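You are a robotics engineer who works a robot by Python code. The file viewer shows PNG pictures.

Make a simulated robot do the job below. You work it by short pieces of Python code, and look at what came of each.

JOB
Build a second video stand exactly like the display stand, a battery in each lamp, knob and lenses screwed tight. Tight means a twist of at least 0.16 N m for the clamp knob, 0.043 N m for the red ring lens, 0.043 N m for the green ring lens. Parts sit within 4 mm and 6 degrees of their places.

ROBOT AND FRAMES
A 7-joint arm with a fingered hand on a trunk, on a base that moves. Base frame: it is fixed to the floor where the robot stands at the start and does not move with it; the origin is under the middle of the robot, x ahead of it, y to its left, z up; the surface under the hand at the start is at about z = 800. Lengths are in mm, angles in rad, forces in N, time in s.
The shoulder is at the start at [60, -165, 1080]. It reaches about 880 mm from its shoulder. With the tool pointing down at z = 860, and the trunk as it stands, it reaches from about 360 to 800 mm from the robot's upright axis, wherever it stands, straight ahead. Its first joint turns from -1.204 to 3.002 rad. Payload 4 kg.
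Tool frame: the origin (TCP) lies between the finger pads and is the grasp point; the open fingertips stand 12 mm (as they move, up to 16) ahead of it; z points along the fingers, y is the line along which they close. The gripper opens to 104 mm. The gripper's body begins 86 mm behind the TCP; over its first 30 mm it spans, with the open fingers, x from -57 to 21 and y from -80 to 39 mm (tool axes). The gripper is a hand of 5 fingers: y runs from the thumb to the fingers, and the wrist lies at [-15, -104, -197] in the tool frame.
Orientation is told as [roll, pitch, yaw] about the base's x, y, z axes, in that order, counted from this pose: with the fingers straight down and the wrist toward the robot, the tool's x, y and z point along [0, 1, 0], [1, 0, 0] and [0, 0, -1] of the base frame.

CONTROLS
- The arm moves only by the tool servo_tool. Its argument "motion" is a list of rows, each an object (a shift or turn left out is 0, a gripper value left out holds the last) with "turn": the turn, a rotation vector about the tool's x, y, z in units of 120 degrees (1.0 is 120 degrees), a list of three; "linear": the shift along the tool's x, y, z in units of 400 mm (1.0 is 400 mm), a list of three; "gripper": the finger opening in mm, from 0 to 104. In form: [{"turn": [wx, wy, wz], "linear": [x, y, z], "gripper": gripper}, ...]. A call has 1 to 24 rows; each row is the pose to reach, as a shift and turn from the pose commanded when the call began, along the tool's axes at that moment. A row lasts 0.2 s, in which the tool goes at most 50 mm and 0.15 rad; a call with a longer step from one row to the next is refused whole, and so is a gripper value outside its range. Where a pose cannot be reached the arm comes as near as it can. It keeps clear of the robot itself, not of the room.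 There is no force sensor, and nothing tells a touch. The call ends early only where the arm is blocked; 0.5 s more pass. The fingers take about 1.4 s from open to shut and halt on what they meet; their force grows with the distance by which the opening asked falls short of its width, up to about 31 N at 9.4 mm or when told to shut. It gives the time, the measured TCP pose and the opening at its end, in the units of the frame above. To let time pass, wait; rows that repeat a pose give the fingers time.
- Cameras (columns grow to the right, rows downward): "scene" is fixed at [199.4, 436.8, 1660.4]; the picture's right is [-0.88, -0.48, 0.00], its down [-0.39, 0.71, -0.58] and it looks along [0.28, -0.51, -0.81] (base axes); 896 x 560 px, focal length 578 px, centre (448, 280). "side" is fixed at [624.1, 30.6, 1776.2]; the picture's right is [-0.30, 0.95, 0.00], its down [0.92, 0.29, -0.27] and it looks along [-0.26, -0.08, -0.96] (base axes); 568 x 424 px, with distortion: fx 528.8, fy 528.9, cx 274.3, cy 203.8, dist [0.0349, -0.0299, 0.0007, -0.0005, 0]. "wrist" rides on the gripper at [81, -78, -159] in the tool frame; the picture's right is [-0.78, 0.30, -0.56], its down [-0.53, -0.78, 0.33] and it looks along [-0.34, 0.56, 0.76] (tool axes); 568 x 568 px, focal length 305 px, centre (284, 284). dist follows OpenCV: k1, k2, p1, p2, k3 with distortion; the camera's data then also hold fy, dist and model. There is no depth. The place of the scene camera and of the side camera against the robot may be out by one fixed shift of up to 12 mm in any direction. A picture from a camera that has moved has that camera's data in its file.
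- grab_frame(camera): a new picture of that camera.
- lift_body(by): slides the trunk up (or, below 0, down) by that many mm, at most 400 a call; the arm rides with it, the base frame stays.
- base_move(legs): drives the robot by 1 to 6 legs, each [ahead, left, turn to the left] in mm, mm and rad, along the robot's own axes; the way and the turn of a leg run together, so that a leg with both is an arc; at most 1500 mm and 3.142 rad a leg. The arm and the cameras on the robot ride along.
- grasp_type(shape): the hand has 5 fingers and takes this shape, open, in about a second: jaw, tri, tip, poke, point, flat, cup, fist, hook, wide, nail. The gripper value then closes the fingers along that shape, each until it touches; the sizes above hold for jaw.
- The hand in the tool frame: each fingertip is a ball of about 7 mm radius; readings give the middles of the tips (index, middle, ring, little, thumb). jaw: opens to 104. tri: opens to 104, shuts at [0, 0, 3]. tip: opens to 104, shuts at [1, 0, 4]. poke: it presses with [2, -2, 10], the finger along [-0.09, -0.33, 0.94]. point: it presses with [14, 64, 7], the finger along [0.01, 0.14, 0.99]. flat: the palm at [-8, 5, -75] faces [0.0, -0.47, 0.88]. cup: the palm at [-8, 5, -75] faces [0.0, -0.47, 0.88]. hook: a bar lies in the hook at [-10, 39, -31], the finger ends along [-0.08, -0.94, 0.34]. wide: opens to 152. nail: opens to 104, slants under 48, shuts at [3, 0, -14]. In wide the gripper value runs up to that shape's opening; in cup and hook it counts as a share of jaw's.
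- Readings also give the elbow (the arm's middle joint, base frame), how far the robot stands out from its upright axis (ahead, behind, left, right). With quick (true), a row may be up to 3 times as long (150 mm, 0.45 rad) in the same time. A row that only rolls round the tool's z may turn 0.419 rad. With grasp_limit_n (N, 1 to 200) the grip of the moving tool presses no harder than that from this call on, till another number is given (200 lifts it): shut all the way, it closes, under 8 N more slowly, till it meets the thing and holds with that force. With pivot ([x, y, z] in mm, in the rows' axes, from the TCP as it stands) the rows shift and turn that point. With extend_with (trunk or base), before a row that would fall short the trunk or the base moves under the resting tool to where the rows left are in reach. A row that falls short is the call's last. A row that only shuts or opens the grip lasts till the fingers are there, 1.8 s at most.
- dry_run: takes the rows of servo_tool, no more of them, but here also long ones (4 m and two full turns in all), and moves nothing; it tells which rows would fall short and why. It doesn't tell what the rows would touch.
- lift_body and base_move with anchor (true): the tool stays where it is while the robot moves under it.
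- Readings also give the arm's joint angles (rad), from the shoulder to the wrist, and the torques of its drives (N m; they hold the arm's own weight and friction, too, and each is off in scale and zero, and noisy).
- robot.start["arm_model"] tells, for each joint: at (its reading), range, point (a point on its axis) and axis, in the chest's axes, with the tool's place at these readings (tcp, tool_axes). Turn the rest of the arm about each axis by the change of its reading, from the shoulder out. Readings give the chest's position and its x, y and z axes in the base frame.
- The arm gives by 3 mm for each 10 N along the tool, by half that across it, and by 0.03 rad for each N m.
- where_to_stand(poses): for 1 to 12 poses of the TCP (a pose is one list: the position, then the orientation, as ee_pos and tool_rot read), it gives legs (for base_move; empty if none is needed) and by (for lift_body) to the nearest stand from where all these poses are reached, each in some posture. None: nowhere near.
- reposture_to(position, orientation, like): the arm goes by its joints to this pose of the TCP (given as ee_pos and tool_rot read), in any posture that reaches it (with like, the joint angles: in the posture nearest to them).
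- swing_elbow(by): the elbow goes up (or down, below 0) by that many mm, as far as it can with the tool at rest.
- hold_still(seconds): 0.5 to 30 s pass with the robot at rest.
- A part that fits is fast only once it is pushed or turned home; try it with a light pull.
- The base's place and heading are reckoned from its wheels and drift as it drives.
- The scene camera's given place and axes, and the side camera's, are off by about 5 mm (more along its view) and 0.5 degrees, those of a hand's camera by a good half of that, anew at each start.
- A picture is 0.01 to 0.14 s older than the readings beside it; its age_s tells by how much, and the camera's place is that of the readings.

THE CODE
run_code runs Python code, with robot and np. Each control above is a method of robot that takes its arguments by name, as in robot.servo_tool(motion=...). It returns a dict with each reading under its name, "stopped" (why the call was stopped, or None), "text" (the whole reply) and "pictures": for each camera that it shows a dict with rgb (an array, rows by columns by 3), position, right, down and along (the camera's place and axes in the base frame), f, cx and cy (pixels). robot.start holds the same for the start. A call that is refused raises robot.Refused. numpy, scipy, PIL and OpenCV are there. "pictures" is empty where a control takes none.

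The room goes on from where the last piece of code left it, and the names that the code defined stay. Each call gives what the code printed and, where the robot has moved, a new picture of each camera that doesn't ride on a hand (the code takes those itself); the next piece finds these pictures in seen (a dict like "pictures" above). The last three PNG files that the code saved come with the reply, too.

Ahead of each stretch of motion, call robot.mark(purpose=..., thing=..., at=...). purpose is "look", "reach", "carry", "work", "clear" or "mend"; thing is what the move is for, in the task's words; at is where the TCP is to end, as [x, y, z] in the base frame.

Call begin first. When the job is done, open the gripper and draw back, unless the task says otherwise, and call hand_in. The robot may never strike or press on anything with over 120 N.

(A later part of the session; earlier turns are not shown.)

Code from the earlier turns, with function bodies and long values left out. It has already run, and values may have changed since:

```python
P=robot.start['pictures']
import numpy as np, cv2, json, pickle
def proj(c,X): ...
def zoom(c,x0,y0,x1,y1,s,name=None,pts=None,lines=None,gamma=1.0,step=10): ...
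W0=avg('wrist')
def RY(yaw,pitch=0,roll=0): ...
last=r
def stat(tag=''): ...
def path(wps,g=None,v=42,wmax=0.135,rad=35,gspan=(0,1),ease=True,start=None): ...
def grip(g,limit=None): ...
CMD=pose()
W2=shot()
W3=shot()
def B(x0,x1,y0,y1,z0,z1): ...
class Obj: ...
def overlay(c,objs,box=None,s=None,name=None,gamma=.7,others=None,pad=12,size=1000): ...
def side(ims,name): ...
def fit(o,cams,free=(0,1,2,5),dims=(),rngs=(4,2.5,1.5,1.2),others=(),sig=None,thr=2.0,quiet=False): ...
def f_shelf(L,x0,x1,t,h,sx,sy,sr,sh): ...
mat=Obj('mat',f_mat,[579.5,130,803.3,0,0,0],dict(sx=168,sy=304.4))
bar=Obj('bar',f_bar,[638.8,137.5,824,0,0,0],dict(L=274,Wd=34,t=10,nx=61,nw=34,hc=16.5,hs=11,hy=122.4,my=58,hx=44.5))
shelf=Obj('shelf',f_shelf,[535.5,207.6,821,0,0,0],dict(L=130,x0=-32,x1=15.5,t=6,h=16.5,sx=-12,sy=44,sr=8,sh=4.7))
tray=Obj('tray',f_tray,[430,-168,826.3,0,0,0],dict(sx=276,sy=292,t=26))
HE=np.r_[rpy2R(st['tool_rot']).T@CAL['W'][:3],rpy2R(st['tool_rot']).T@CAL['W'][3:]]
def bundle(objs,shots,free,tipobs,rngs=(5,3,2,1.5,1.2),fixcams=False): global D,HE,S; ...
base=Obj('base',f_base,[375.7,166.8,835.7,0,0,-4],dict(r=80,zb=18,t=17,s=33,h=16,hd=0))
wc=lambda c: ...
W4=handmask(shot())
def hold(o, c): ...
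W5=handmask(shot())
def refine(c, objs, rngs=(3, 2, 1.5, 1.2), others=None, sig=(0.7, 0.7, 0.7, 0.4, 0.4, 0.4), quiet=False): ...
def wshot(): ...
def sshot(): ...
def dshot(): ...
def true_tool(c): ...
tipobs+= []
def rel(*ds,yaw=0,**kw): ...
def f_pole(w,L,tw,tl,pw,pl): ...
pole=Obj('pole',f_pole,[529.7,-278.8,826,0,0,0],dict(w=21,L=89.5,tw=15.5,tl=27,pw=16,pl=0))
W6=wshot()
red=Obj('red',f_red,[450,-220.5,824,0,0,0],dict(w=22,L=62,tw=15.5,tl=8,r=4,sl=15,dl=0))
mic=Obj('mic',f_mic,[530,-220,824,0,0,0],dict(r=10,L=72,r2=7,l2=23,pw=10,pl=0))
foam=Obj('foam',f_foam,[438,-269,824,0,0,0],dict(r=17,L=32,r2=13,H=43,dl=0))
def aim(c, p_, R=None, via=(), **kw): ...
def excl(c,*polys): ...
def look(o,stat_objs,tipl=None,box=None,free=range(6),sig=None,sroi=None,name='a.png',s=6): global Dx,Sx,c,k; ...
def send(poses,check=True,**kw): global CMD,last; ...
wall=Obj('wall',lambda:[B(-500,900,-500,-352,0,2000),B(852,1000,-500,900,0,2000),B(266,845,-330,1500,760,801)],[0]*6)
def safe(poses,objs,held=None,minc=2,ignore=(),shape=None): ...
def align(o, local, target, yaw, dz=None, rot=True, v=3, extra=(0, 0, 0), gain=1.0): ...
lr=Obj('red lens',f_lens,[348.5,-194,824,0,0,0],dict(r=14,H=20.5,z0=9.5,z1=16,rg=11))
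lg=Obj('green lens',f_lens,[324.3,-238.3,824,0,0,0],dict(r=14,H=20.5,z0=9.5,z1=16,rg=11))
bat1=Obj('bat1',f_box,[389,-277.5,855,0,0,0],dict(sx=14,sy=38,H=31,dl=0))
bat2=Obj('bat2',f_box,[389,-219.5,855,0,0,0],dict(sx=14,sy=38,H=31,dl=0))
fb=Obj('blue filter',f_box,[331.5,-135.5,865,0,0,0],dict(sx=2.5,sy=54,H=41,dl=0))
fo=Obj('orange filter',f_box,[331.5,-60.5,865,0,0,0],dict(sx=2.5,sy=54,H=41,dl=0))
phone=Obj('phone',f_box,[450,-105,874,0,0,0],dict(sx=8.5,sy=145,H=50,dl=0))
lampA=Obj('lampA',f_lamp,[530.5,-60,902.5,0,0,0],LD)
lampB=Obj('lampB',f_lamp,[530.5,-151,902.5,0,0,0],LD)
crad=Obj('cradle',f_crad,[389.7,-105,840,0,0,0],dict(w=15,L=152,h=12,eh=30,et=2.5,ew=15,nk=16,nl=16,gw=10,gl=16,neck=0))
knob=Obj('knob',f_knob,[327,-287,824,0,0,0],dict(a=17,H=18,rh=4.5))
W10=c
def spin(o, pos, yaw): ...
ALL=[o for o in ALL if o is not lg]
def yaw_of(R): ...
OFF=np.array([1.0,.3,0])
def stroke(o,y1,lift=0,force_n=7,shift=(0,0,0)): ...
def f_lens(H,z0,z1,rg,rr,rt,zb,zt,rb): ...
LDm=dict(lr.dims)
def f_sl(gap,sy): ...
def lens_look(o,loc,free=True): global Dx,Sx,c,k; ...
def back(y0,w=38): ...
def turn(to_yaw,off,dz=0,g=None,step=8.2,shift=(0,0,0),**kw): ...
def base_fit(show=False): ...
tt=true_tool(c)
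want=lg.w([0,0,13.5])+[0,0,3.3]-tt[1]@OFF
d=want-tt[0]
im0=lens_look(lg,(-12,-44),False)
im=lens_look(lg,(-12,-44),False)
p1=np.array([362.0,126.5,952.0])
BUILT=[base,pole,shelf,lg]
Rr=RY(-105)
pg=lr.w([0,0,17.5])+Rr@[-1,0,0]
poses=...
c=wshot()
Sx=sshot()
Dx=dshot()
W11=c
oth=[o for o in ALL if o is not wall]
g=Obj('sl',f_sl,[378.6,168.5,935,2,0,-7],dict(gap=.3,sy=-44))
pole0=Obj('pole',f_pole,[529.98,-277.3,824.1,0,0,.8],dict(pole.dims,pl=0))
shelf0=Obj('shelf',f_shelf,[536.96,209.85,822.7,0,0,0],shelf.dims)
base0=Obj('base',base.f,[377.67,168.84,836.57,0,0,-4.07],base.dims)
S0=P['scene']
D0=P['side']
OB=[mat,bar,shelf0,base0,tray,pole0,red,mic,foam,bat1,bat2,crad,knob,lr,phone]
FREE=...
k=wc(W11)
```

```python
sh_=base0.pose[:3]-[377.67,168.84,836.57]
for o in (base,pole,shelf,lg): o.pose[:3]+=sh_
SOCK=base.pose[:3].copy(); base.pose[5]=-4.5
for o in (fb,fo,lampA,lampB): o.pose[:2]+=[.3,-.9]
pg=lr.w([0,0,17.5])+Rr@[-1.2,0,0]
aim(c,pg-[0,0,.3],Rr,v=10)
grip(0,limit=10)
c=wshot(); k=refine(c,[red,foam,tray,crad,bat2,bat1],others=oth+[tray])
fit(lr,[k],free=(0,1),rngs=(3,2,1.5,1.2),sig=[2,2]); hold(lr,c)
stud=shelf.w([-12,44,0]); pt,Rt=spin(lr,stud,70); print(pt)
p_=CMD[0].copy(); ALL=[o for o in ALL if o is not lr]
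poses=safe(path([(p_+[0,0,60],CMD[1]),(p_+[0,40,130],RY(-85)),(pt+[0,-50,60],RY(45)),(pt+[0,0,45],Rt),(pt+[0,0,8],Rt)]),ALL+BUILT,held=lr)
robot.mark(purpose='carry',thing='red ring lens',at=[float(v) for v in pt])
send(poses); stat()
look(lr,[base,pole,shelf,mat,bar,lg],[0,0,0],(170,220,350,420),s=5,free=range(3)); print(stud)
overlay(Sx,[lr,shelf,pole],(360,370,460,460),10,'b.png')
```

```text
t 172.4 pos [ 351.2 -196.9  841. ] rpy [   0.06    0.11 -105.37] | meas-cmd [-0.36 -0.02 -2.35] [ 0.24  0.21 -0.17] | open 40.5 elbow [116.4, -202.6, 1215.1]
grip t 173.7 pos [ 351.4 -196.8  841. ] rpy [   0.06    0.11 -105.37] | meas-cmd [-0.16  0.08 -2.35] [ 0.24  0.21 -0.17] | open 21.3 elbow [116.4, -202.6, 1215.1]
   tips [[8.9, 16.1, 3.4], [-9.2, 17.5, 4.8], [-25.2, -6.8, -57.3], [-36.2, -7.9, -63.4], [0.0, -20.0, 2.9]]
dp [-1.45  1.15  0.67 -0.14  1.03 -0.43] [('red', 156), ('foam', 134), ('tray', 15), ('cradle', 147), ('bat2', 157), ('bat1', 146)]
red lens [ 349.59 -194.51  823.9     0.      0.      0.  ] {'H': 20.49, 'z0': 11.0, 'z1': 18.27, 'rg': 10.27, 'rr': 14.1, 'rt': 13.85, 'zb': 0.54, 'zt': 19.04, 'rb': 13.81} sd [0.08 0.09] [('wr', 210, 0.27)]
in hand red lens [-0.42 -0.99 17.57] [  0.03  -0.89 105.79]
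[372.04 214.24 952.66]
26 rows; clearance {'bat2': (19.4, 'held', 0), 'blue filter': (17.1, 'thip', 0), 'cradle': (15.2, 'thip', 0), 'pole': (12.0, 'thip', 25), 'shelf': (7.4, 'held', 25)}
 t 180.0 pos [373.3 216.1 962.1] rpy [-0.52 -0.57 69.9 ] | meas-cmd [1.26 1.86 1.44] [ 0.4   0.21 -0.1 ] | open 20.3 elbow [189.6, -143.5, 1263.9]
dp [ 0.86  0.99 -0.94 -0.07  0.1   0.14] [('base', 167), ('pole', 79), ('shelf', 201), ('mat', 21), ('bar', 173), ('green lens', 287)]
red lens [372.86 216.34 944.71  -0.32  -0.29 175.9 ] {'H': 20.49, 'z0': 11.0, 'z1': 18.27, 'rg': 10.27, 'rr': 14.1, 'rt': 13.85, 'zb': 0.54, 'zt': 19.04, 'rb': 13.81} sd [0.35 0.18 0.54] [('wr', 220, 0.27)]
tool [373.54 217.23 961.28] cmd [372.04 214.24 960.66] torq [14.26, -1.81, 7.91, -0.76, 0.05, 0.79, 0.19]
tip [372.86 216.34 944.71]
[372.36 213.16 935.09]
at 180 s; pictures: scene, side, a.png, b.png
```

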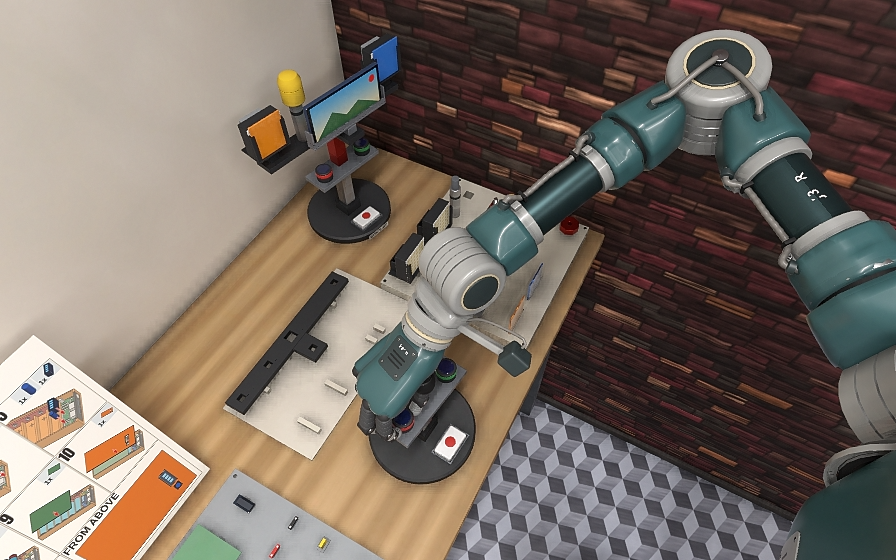

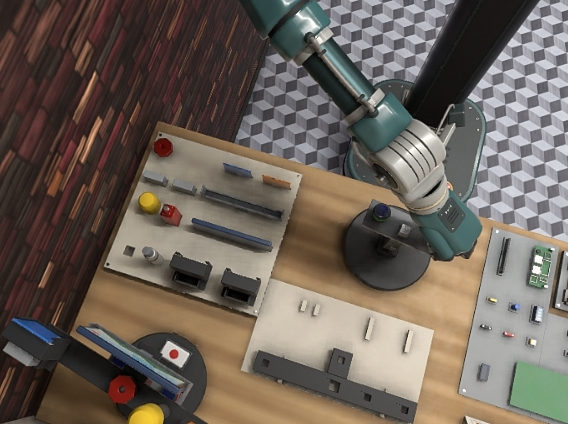

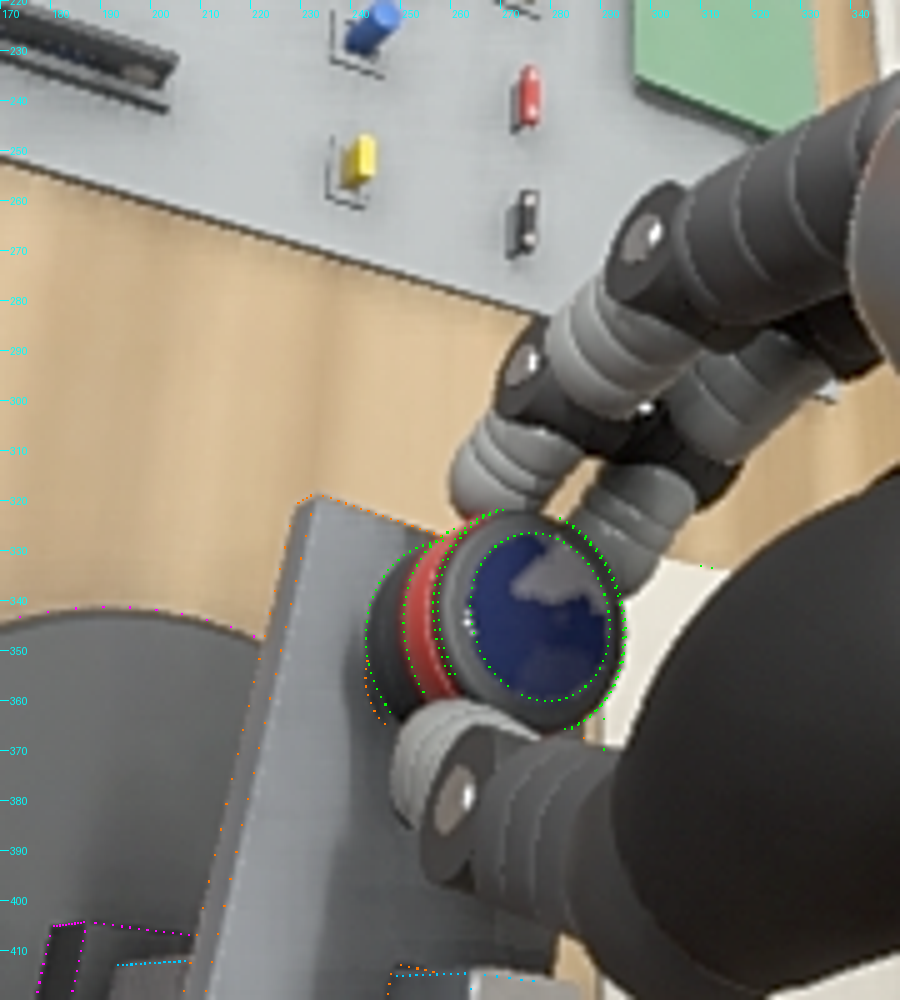

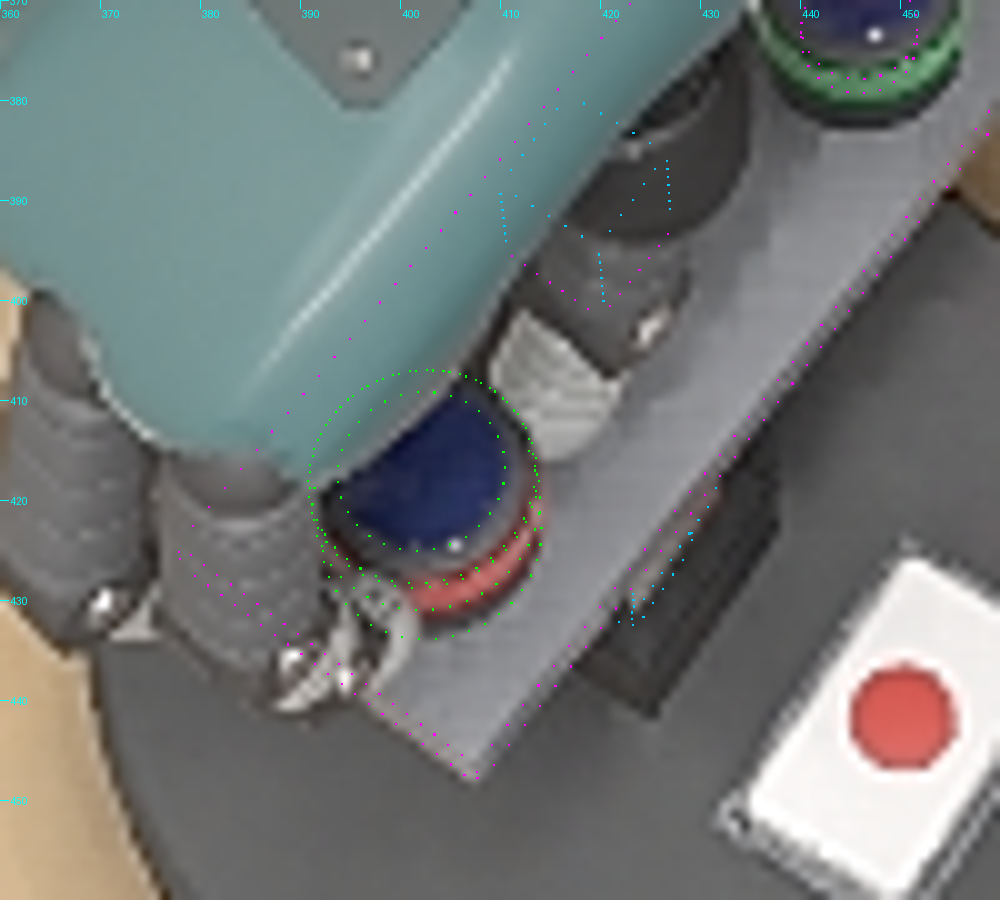

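```python
hold(lr,c)
robot.mark(purpose='work',thing='red ring lens',at=[float(v) for v in pt])
align(lr,[0,0,0],stud,0,[-3.5],rot=False,extra=(0,-.5,0))
look(lr,[base,pole,shelf,mat,bar,lg],[0,0,0],(170,220,350,420),s=4,free=range(3),sroi=[(397,419),(409,409),(417,422),(404,436),(400,429)]); print(stud)
```

```text
in hand red lens [ 0.47 -1.22 16.56] [  0.03  -0.89 105.79]
correct [-0.5  -3.68  0.  ] [0. 0. 0.]
 t 180.7 pos [372.2 211.2 957.9] rpy [-0.52 -0.57 69.9 ] | meas-cmd [0.66 0.63 0.74] [ 0.4   0.21 -0.1 ] | open 20.5 elbow [185.5, -146.8, 1260.8]
dp [ 0.98  1.44 -0.19  0.12 -0.01  0.1 ] [('base', 168), ('pole', 65), ('shelf', 164), ('mat', 17), ('bar', 171), ('green lens', 221)]
red lens [371.97 212.12 940.35  -0.53  -0.23 175.81] {'H': 20.49, 'z0': 11.0, 'z1': 18.27, 'rg': 10.27, 'rr': 14.1, 'rt': 13.85, 'zb': 0.54, 'zt': 19.04, 'rb': 13.81} sd [0.23 0.13 0.38] [('wr', 219, 0.35), ('sc', 59, 0.25)]
tool [372.29 212.71 957.21] cmd [371.54 210.57 957.16] torq [13.92, -2.07, 8.21, -1.07, 0.16, 0.75, 0.14]
tip [371.97 212.12 940.35]
[372.36 213.16 935.09]
at 181 s; pictures: scene, side, a.png
```

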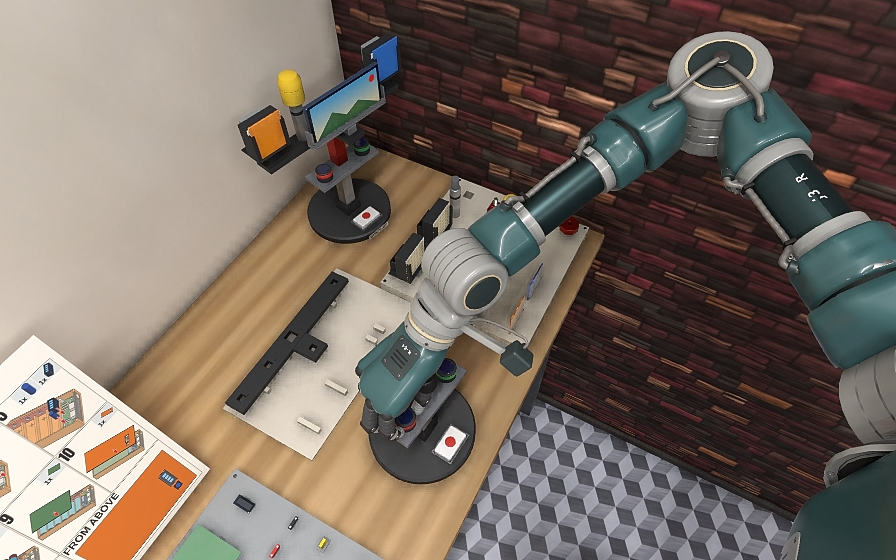

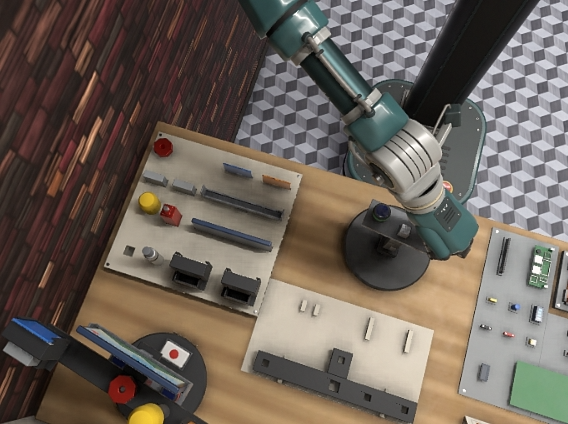

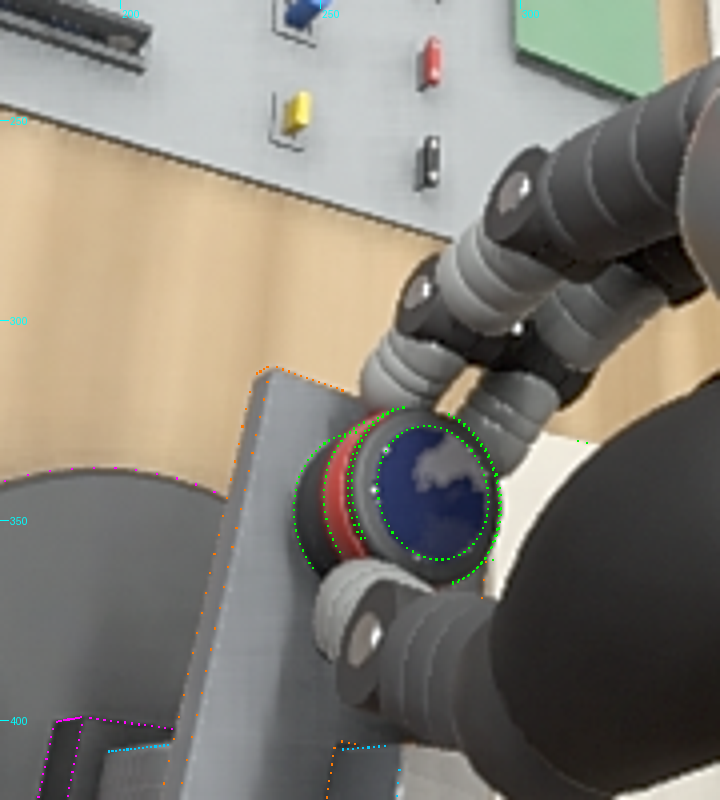

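```python
rel([.4,1.0,-.5],[.4,1.0,-4.8],v=2.5)
def f_sl(gap,sy):
    pr=[B(-32.2,16.1,-64.85,64.85,-7,0)]
    for s_,g_ in ((sy,gap),(-sy,0)):
        for p_ in f_lens(**LDm):
            p_=list(p_); p_[1]+=-12; p_[2]+=s_; p_[4]+=g_
            if p_[0]=='solid': p_[5]+=g_
            pr.append(tuple(p_))
    return pr
GAPS=[2.4]
im0=lens_look(lr,(-12,44),False)
turn(-40,[.5,-1,0],dz=-.2,grasp_limit_n=8)
im1=lens_look(lr,(-12,44),False); side([im0,im1],'a.png')
```

```text
t 181.7 pos [373.5 213.1 954.1] rpy [-0.52 -0.57 69.9 ] | meas-cmd [1.56 1.53 1.74] [ 0.4   0.21 -0.1 ] | open 20.7 elbow [187.9, -145.8, 1260.5]
GAP 2.06 shelf [378.32 167.9  934.52  -0.09  -0.38  -8.33] dp [ 0.51  1.17 -1.13  0.01 -0.02  0.05] 
   in hand [ 0.25 -0.97  2.91] tips [  8.9  16.1   3.4  -9.2  16.1   2.8   0.5 -19.4   2.2] open 20.7 t7 0.06
turn t 185.1 pos [371.5 211.3 953.8] rpy [  0.23   0.11 -40.11] | meas-cmd [-0.07  1.53  1.65] [ 0.25 -0.06 -0.11] | open 21.2 elbow [256.1, -47.6, 1216.9]
GAP 3.73 shelf [378.92 167.3  933.58  -1.2   -0.28  -5.64] dp [ 0.14  0.07 -0.96  0.06  0.16  0.34] 
   in hand [ 0.61 -2.4   2.6 ] tips [  8.7  15.    4.4  -9.   15.3   3.3   0.2 -20.7   3.5] open 21.2 t7 0.05
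at 185 s; pictures: scene, side, a.png
```

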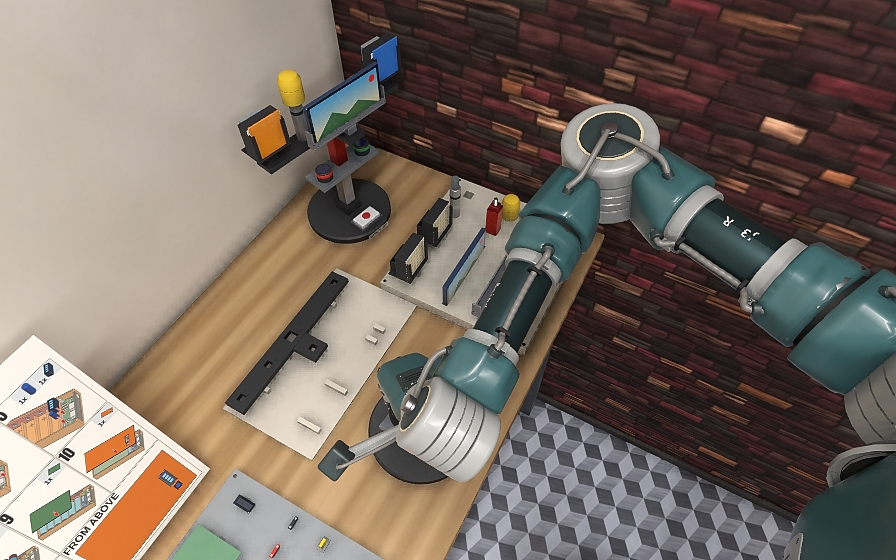

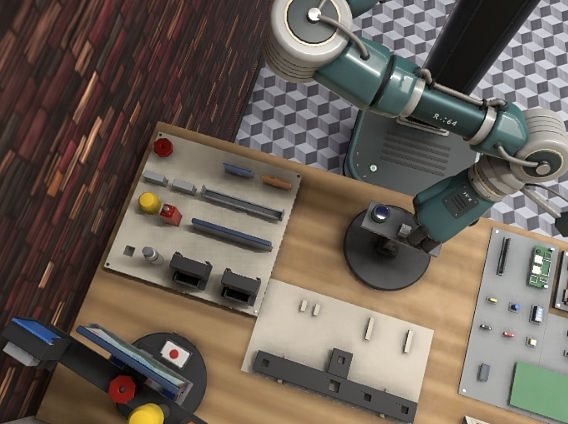

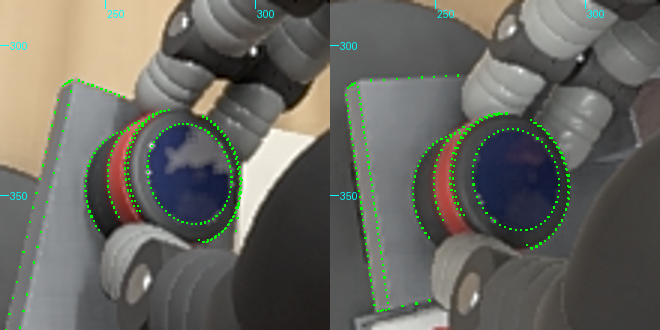

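```python
Dx=dshot(); Dx['cam']='side'
Dm=excl(Dx,[(410,232),(420,205),(470,190),(470,270),(408,270)])
g=Obj('sl',f_sl,shelf.pose,dict(gap=2.4,sy=44))
fit(g,[k,Dm],free=range(6),dims=('gap',),rngs=(3,2,1.5,1.2),others=[pole],sig=[.5,.5,1,3,3,3,3])
side([overlay(k,[g,pole],(180,280,330,430),6),overlay(Dx,[g],(355,190,455,265),7)],'a.png')
```

```text
sl [379.05 167.65 934.04  -0.89  -0.35  -5.48] {'gap': 3.4, 'sy': 44.0} sd [0.14 0.18 0.37 0.42 0.31 0.15 0.3 ] [('wr', 297, 0.2), ('si', 219, 0.21)]
at 185 s; pictures: a.png
```

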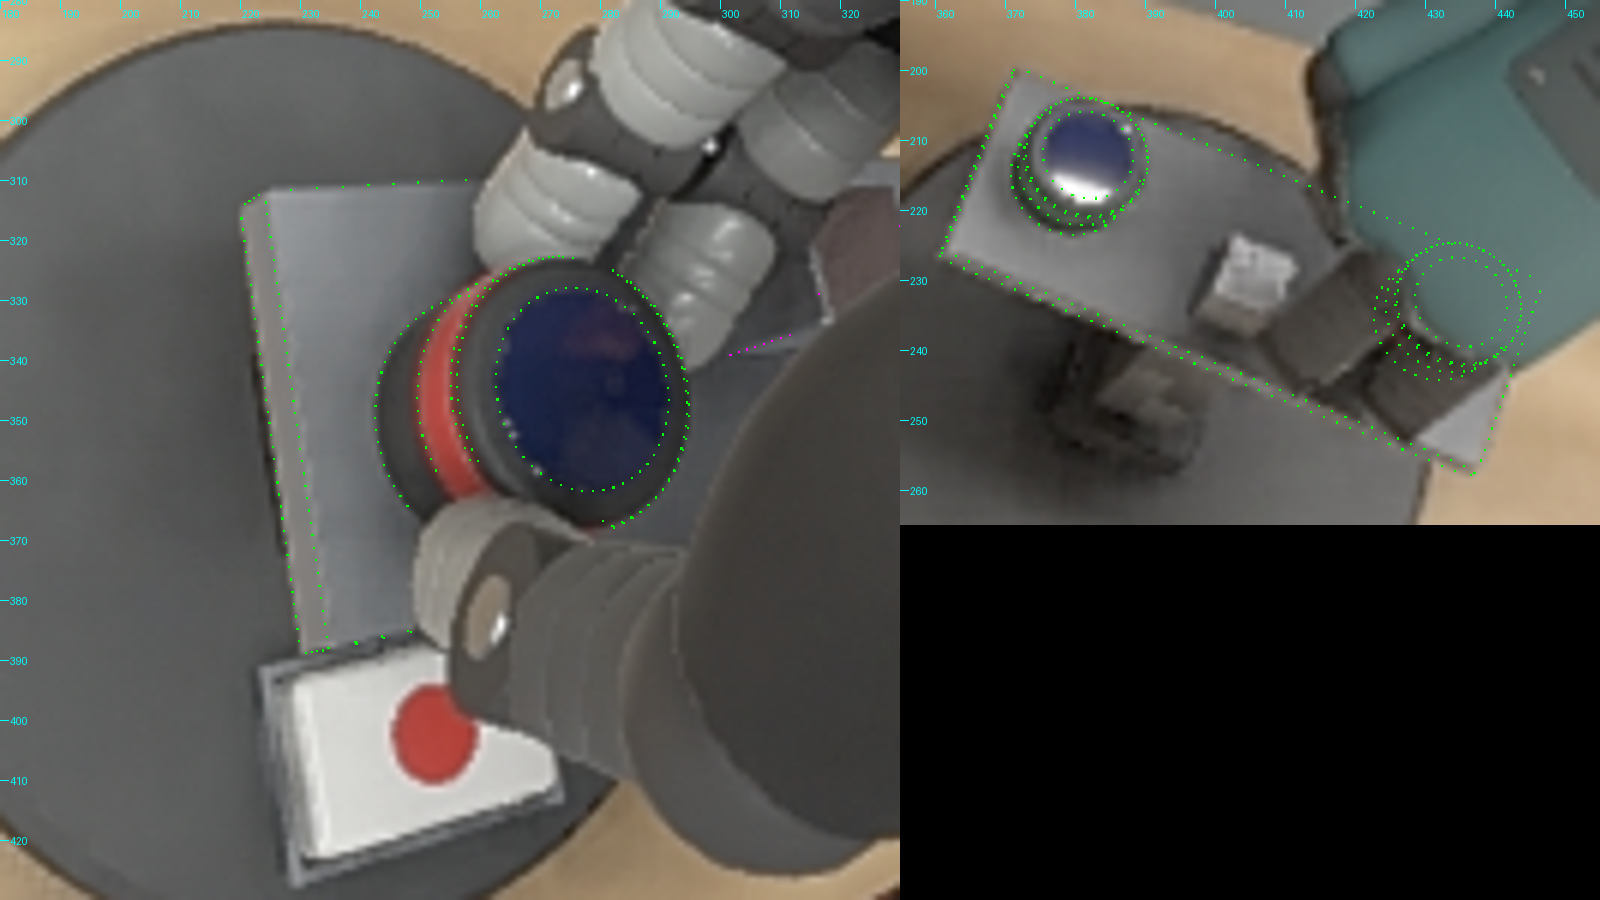

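```python
shelf.pose[:]=g.pose
back(62); GAPS=[2.8]
im=lens_look(lr,(-12,44),False); Dx=dshot(); Dx['cam']='side'
def gap2(z0=None):
    global g
    u=proj(Sx,lr.w([0,0,10])); x,y=u
    Sm=excl(Sx,[(300,330),(440,330),(440,368),(431,380),(433,395),(421,416),(411,412),(400,414),(392,422),(401,430),(398,440),(360,450)])
    g=Obj('sl',f_sl,shelf.pose,dict(gap=z0 or GAPS[-1],sy=44))
    fit(g,[k,Sm],free=range(6),dims=('gap',),rngs=(3,2,1.5,1.2),others=[pole],sig=[.5,.5,1,3,3,3,3]); return Sm
Sm=gap2()
lr2=Obj('lr',f_lens,np.r_[g.w([-12,44,g.dims['gap']]),g.pose[3:]],LDm); fit(lr2,[k,Sm],free=range(3),rngs=(2,1.5,1.2)); print(g.Rt()[0].T@(lr2.pose[:3]-g.pose[:3]))
side([overlay(k,[g,pole],(180,280,330,430),6),overlay(Sm,[g],(370,350,470,455),8)],'a.png')
```

```text
GAP 1.73 shelf [378.56 167.42 934.15  -0.03  -0.38  -5.66] dp [ 1.5   0.5  -0.64  0.01  0.01 -0.49] 
   in hand [ 2.67 -0.12  1.88] tips [  8.6  25.9   4.1  -8.9  25.7   3.9  -0.7 -27.5   3.1] open 36.8 t7 0.21
sl [378.67 167.41 934.05  -0.03  -0.4   -5.67] {'gap': 1.68, 'sy': 44.0} sd [0.07 0.04 0.13 0.11 0.19 0.08 0.21] [('wr', 788, 0.24), ('sc', 276, 0.25)]
lr [370.93 212.31 935.86  -0.03  -0.4   -5.67] {'H': 20.49, 'z0': 11.0, 'z1': 18.27, 'rg': 10.27, 'rr': 14.1, 'rt': 13.85, 'zb': 0.54, 'zt': 19.04, 'rb': 13.81} sd [0.16 0.06 0.26] [('wr', 311, 0.19), ('sc', 94, 0.24)]
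[-12.12  43.92   1.92]
at 188 s; pictures: scene, side, a.png
```

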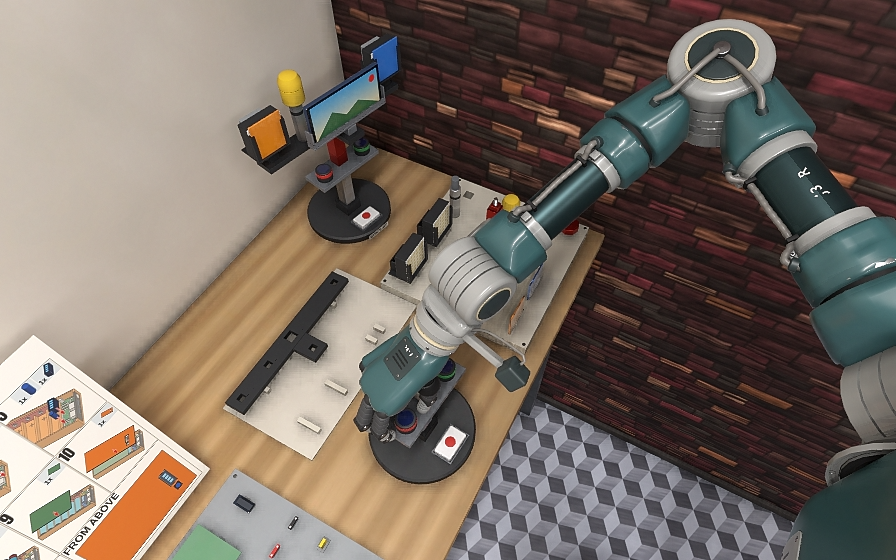

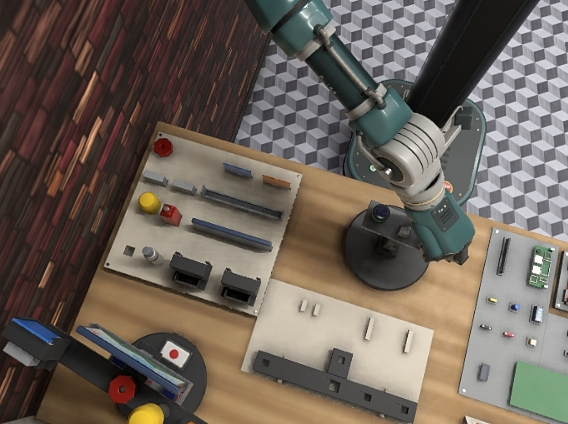

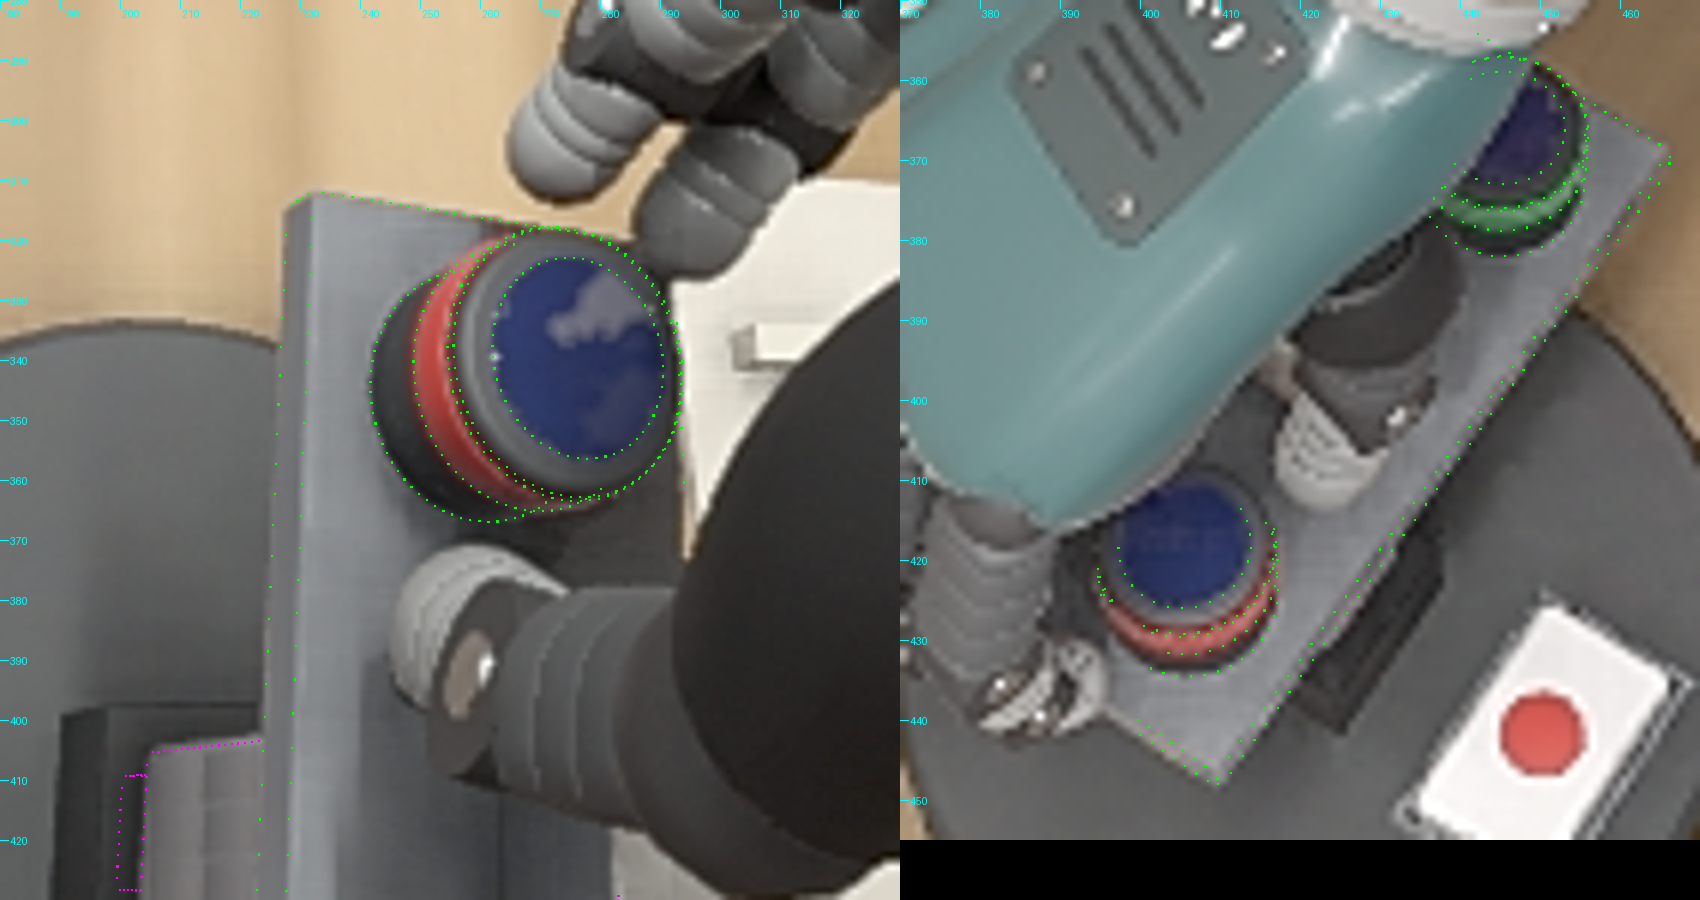

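```python
import inspect
print(OFF, GAPS[-5:], CMD[0], yaw_of(CMD[1]))
robot.mark(purpose='work',thing='red ring lens',at=[float(x) for x in CMD[0]])
stroke(lr,-40)
back(64)
im=lens_look(lr,(-12,44),False)
```

```text
[1.  0.3 0. ] [2.8, np.float64(1.733466654493173)] [371.57 209.77 952.15] 62.0
regrip shift [-1.66  0.43  2.12]
turn t 192.4 pos [369.  211.6 953.8] rpy [  0.06   0.34 -39.94] | meas-cmd [ 0.7   1.23 -0.46] [0.26 0.23 0.06] | open 21.8 elbow [259.1, -45.2, 1230.9]
GAP 1.62 shelf [378.38 167.78 934.38  -0.03  -0.54  -3.41] dp [ 1.12  1.16 -0.26  0.02  0.01  0.1 ] 
   in hand [1.22 0.37 4.85] tips [  9.4  25.9   4.3  -7.6  26.6   2.7   0.1 -26.6   3.8] open 38.0 t7 0.2
at 196 s; pictures: scene, side
```

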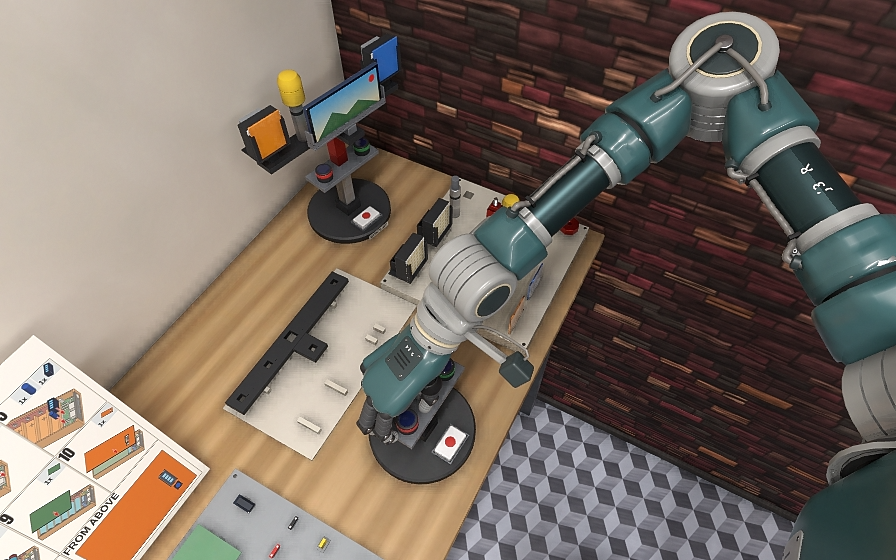

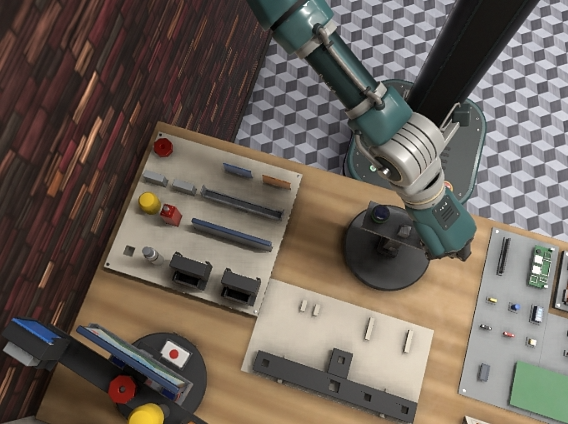

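```python
ims=[]
for i in range(3):
    stroke(lr,-40)
    back(64)
    ims.append(lens_look(lr,(-12,44),False))
    if GAPS[-1]<0.4 or abs(shelf.pose[3])>3 or abs(shelf.pose[4])>3: break
side(ims,'a.png')
```

```text
regrip shift [-0.17  0.18 -0.85]
turn t 200.6 pos [366.8 211.  952.5] rpy [  0.34   0.17 -40.34] | meas-cmd [ 0.32  0.32 -0.91] [ 0.37 -0.09 -0.34] | open 21.3 elbow [261.3, -43.3, 1231.4]
GAP 1.46 shelf [378.18 167.59 934.46   0.08  -0.57  -3.22] dp [ 0.29  0.55 -0.98  0.    0.   -0.02] 
   in hand [-0.99  0.89  2.36] tips [  8.1  25.7   3.8  -9.3  26.6   3.9  -0.2 -27.    3. ] open 36.8 t7 0.13
regrip shift [ 2.04 -0.34  1.63]
turn t 208.2 pos [366.4 211.5 954.1] rpy [  0.17  -0.06 -40.16] | meas-cmd [-0.48  1.03 -0.95] [ 0.09 -0.15 -0.16] | open 20.2 elbow [261.0, -40.0, 1231.7]
GAP 1.25 shelf [378.12 167.78 934.36   0.06  -0.48  -3.22] dp [ 0.55  1.33 -0.96  0.17 -0.   -0.  ] 
   in hand [-0.01  0.66  5.28] tips [  9.3  25.6   4.5  -8.3  26.    3.5  -0.6 -27.1   3.5] open 37.7 t7 0.21
regrip shift [ 1.04 -0.08 -1.28]
turn t 216.1 pos [366.5 211.3 954. ] rpy [ -0.11   0.06 -40.05] | meas-cmd [0.22 0.77 0.24] [-0.05  0.12 -0.05] | open 21.4 elbow [258.7, -40.7, 1231.7]
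GAP 1.06 shelf [378.4  167.69 934.62   0.05  -0.48  -4.19] dp [ 1.16  1.56 -0.25  0.13 -0.01 -0.04] 
   in hand [-1.77  0.65  4.36] tips [  7.5  26.1   3.4  -7.6  26.5   4.1   0.  -27.1   3.2] open 35.9 t7 0.11
at 220 s; pictures: scene, side, a.png
```

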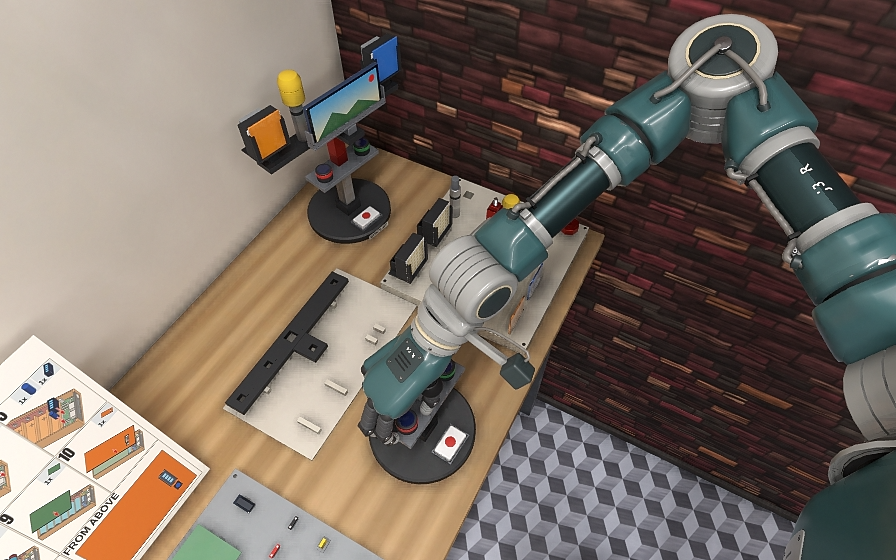

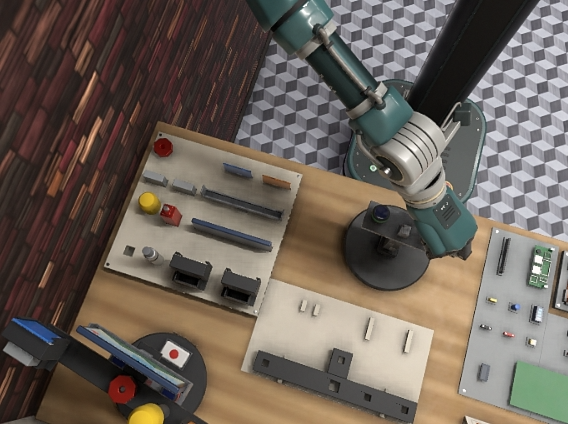

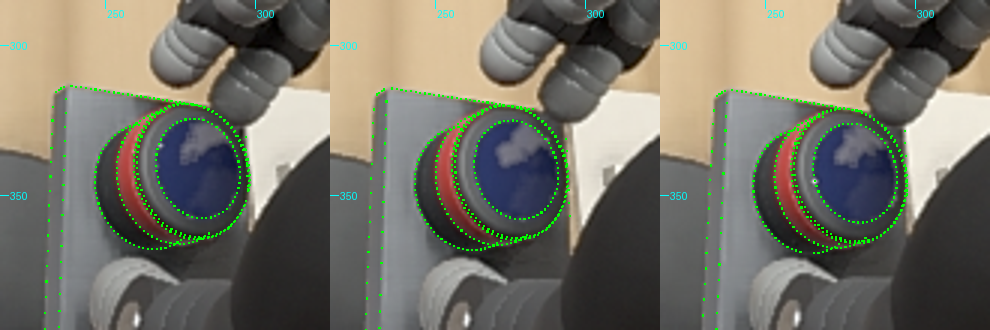

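```python
def stroke3(o,y1,force_n=7,db=2.5):
    tt=true_tool(c); want=o.w([0,0,13.5])+[0,0,4]-tt[1]@OFF; d=want-tt[0]
    d=d if np.linalg.norm(d)>db else d*0; print('shift',d)
    send([(CMD[0]+d,CMD[1],0),(CMD[0]+d,CMD[1],0)],grasp_limit_n=force_n)
    turn(y1,OFF,dz=-0.2)
ims=[]
for i in range(4):
    stroke3(lr,-40)
    back(64)
    ims.append(lens_look(lr,(-12,44),False))
    if GAPS[-1]<0.3 or abs(shelf.pose[3])>3 or abs(shelf.pose[4])>3 or shelf.pose[5]<-8: break
side(ims,'a.png')
```

```text
shift [ 2.61 -0.87 -0.38]
turn t 223.9 pos [369.  212.2 952.5] rpy [ -0.06   0.34 -39.99] | meas-cmd [ 1.75  2.41 -0.68] [0.18 0.3  0.01] | open 21.5 elbow [260.2, -46.4, 1227.3]
GAP 0.83 shelf [378.07 167.54 934.16   0.14  -0.7   -3.48] dp [ 0.6   0.28 -2.04  0.16  0.02  0.  ] 
   in hand [0.29 1.16 3.1 ] tips [  9.7  24.7   3.9  -9.6  25.7   4.7   0.  -27.    2.3] open 36.1 t7 0.2
shift [0. 0. 0.]
turn t 231.9 pos [366.1 213.  953.3] rpy [  0.17  -0.06 -40.11] | meas-cmd [0.49 3.08 0.32] [ 0.09 -0.15 -0.11] | open 20.1 elbow [259.3, -42.5, 1220.4]
GAP 0.64 shelf [378.3  167.77 934.56  -0.07  -0.3   -3.28] dp [ 0.93  0.92 -0.91  0.09 -0.   -0.02] 
   in hand [-1.11  1.86  3.23] tips [  8.9  25.8   3.1  -8.8  25.7   4.   -0.2 -26.6   3.3] open 40.3 t7 0.22
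shift [2.56 0.49 0.76]
turn t 239.4 pos [368.8 211.7 953.2] rpy [  0.     0.06 -40.05] | meas-cmd [ 2.27  1.15 -0.34] [ 0.04  0.04 -0.05] | open 24.3 elbow [256.4, -44.2, 1221.9]
GAP 0.44 shelf [378.25 167.63 934.54   0.08  -0.47  -3.34] dp [ 0.33  0.68 -0.15  0.18 -0.01  0.01] 
   in hand [-0.39  0.8   4.38] tips [  8.9  24.6   4.   -8.6  26.7   3.3  -0.2 -25.8   2.5] open 37.9 t7 0.19
shift [ 0. -0. -0.]
turn t 247.9 pos [367.2 211.  953.1] rpy [  0.4   -0.06 -40.28] | meas-cmd [ 2.31  0.32 -0.24] [ 0.27 -0.3  -0.28] | open 20.7 elbow [256.7, -47.1, 1217.7]
GAP 0.13 shelf [378.18 167.75 934.27  -0.03  -0.47  -3.47] dp [ 0.66  0.88 -0.28  0.01  0.01 -0.13] 
   in hand [-1.8   0.41  4.95] tips [  9.1  25.8   4.6  -8.4  25.8   4.8   0.1 -26.5   2.1] open 37.2 t7 0.14
at 251 s; pictures: scene, side, a.png
```

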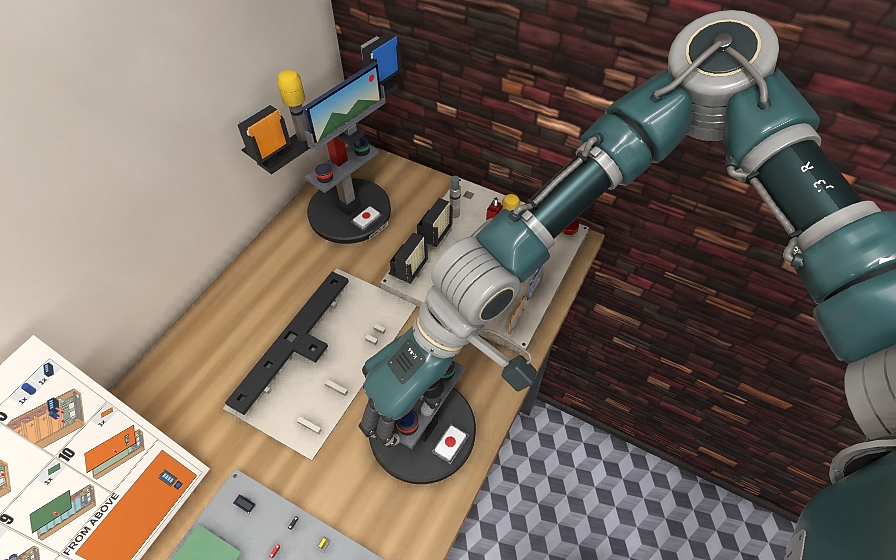

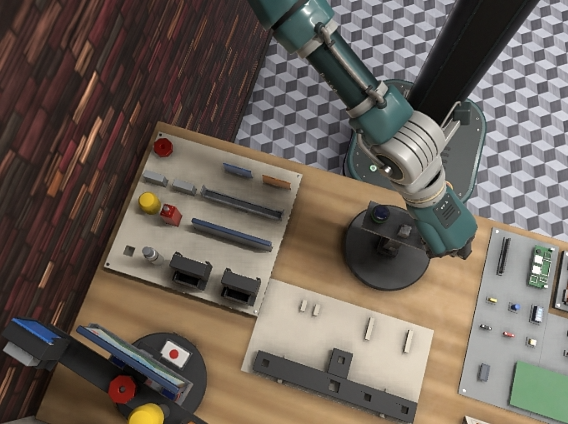

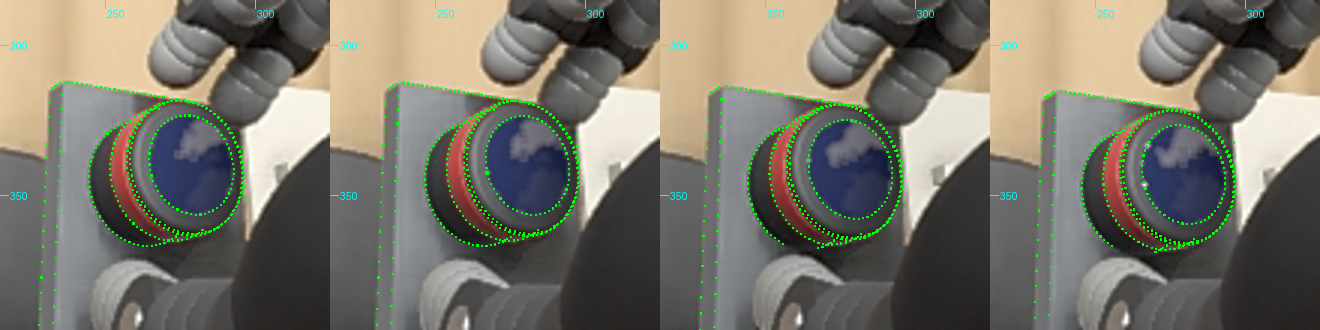

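```python
tt=true_tool(c); want=lr.w([0,0,13.5])+[0,0,4]-tt[1]@OFF; d=want-tt[0]; print(d)
d=d*0.6
send([(CMD[0]+d,CMD[1],0),(CMD[0]+d,CMD[1],0)],grasp_limit_n=8)
def tips(): print('   tips',np.array(last['fingertips'])[[0,1,4]].ravel(),'open',last['opening'],'torq',last['joint torques'])
tips()
turn(10,OFF); tips()
ims=[lens_look(lr,(-12,44),False)]
side(ims,'a.png')
```

```text
[ 2.57 -1.1  -0.95]
   tips [  9.1  16.6   4.5  -9.4  18.3   3.9   0.6 -20.4   3. ] open 20.1 torq [12.94, -1.89, 7.02, -1.48, -0.01, 0.28, 0.09]
turn t 254.2 pos [366.1 212.3 953.3] rpy [ 0.11 -0.11  9.85] | meas-cmd [0.55 2.61 0.53] [ 0.13 -0.09 -0.15] | open 21.2 elbow [211.0, -122.9, 1240.2]
   tips [  8.5  18.1   4.1  -9.5  18.1   4.    1.1 -17.5   3.8] open 21.2 torq [12.45, -0.1, 6.29, -0.1, -0.4, -0.72, 0.08]
GAP -2.12 shelf [378.94 167.57 933.48  -1.69  -1.08  -3.32] dp [ 1.61  0.46 -0.06  0.    0.06  0.08] 
   in hand [-0.47  1.63  9.59] tips [  8.5  18.1   4.1  -9.5  18.1   4.    1.1 -17.5   3.8] open 21.2 t7 0.08
at 254 s; pictures: scene, side, a.png
```

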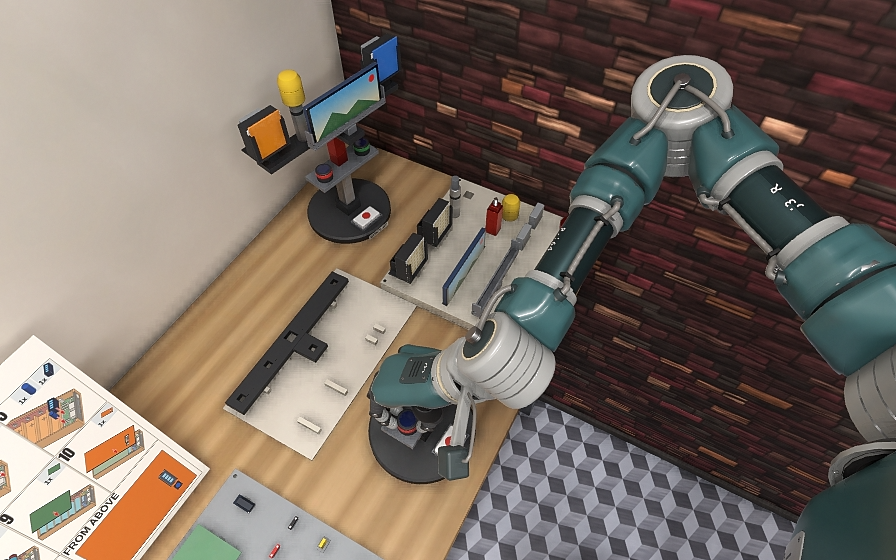

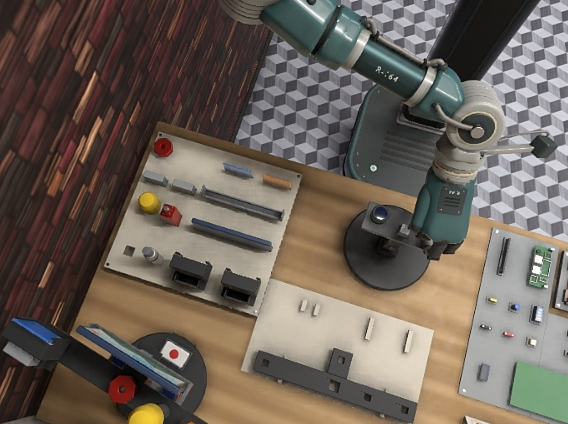

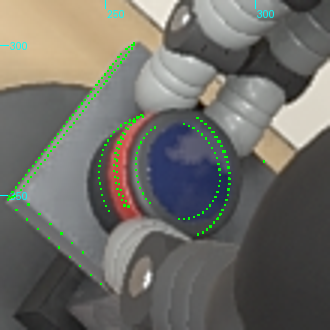

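```python
GAPS.pop(); shelf.pose[:]=[378.2,167.7,934.3,0,-0.47,-3.5]; lr.pose[:]=np.r_[shelf.w([-12,44,0.1]),shelf.pose[3:]]
turn(-40,OFF); tips()
c=wshot(); i0=zoom(c,215,285,325,395,3,'b.png')
back(64)
ims=[lens_look(lr,(-12,44),False)]
side(ims,'a.png')
```

```text
turn t 256.3 pos [366.3 212.3 952.8] rpy [  0.57   0.   -39.99] | meas-cmd [1.5  2.14 0.03] [ 0.44 -0.37  0.01] | open 21.9 elbow [256.9, -44.9, 1214.5]
   tips [  8.5  18.1   4.1  -8.8  17.3   3.1   0.4 -19.7   3.2] open 21.9 torq [12.44, 0.23, 5.42, 0.29, 0.49, -1.52, -0.09]
GAP -0.09 shelf [378.13 167.85 934.21  -0.05  -0.49  -3.14] dp [-0.02  0.88  0.07  0.08  0.01 -0.07] 
   in hand [-1.66  2.01  4.31] tips [  9.3  26.5   3.8  -8.9  27.4   3.9   0.1 -26.9   3.3] open 38.4 t7 0.12
at 260 s; pictures: scene, side, b.png, a.png
```

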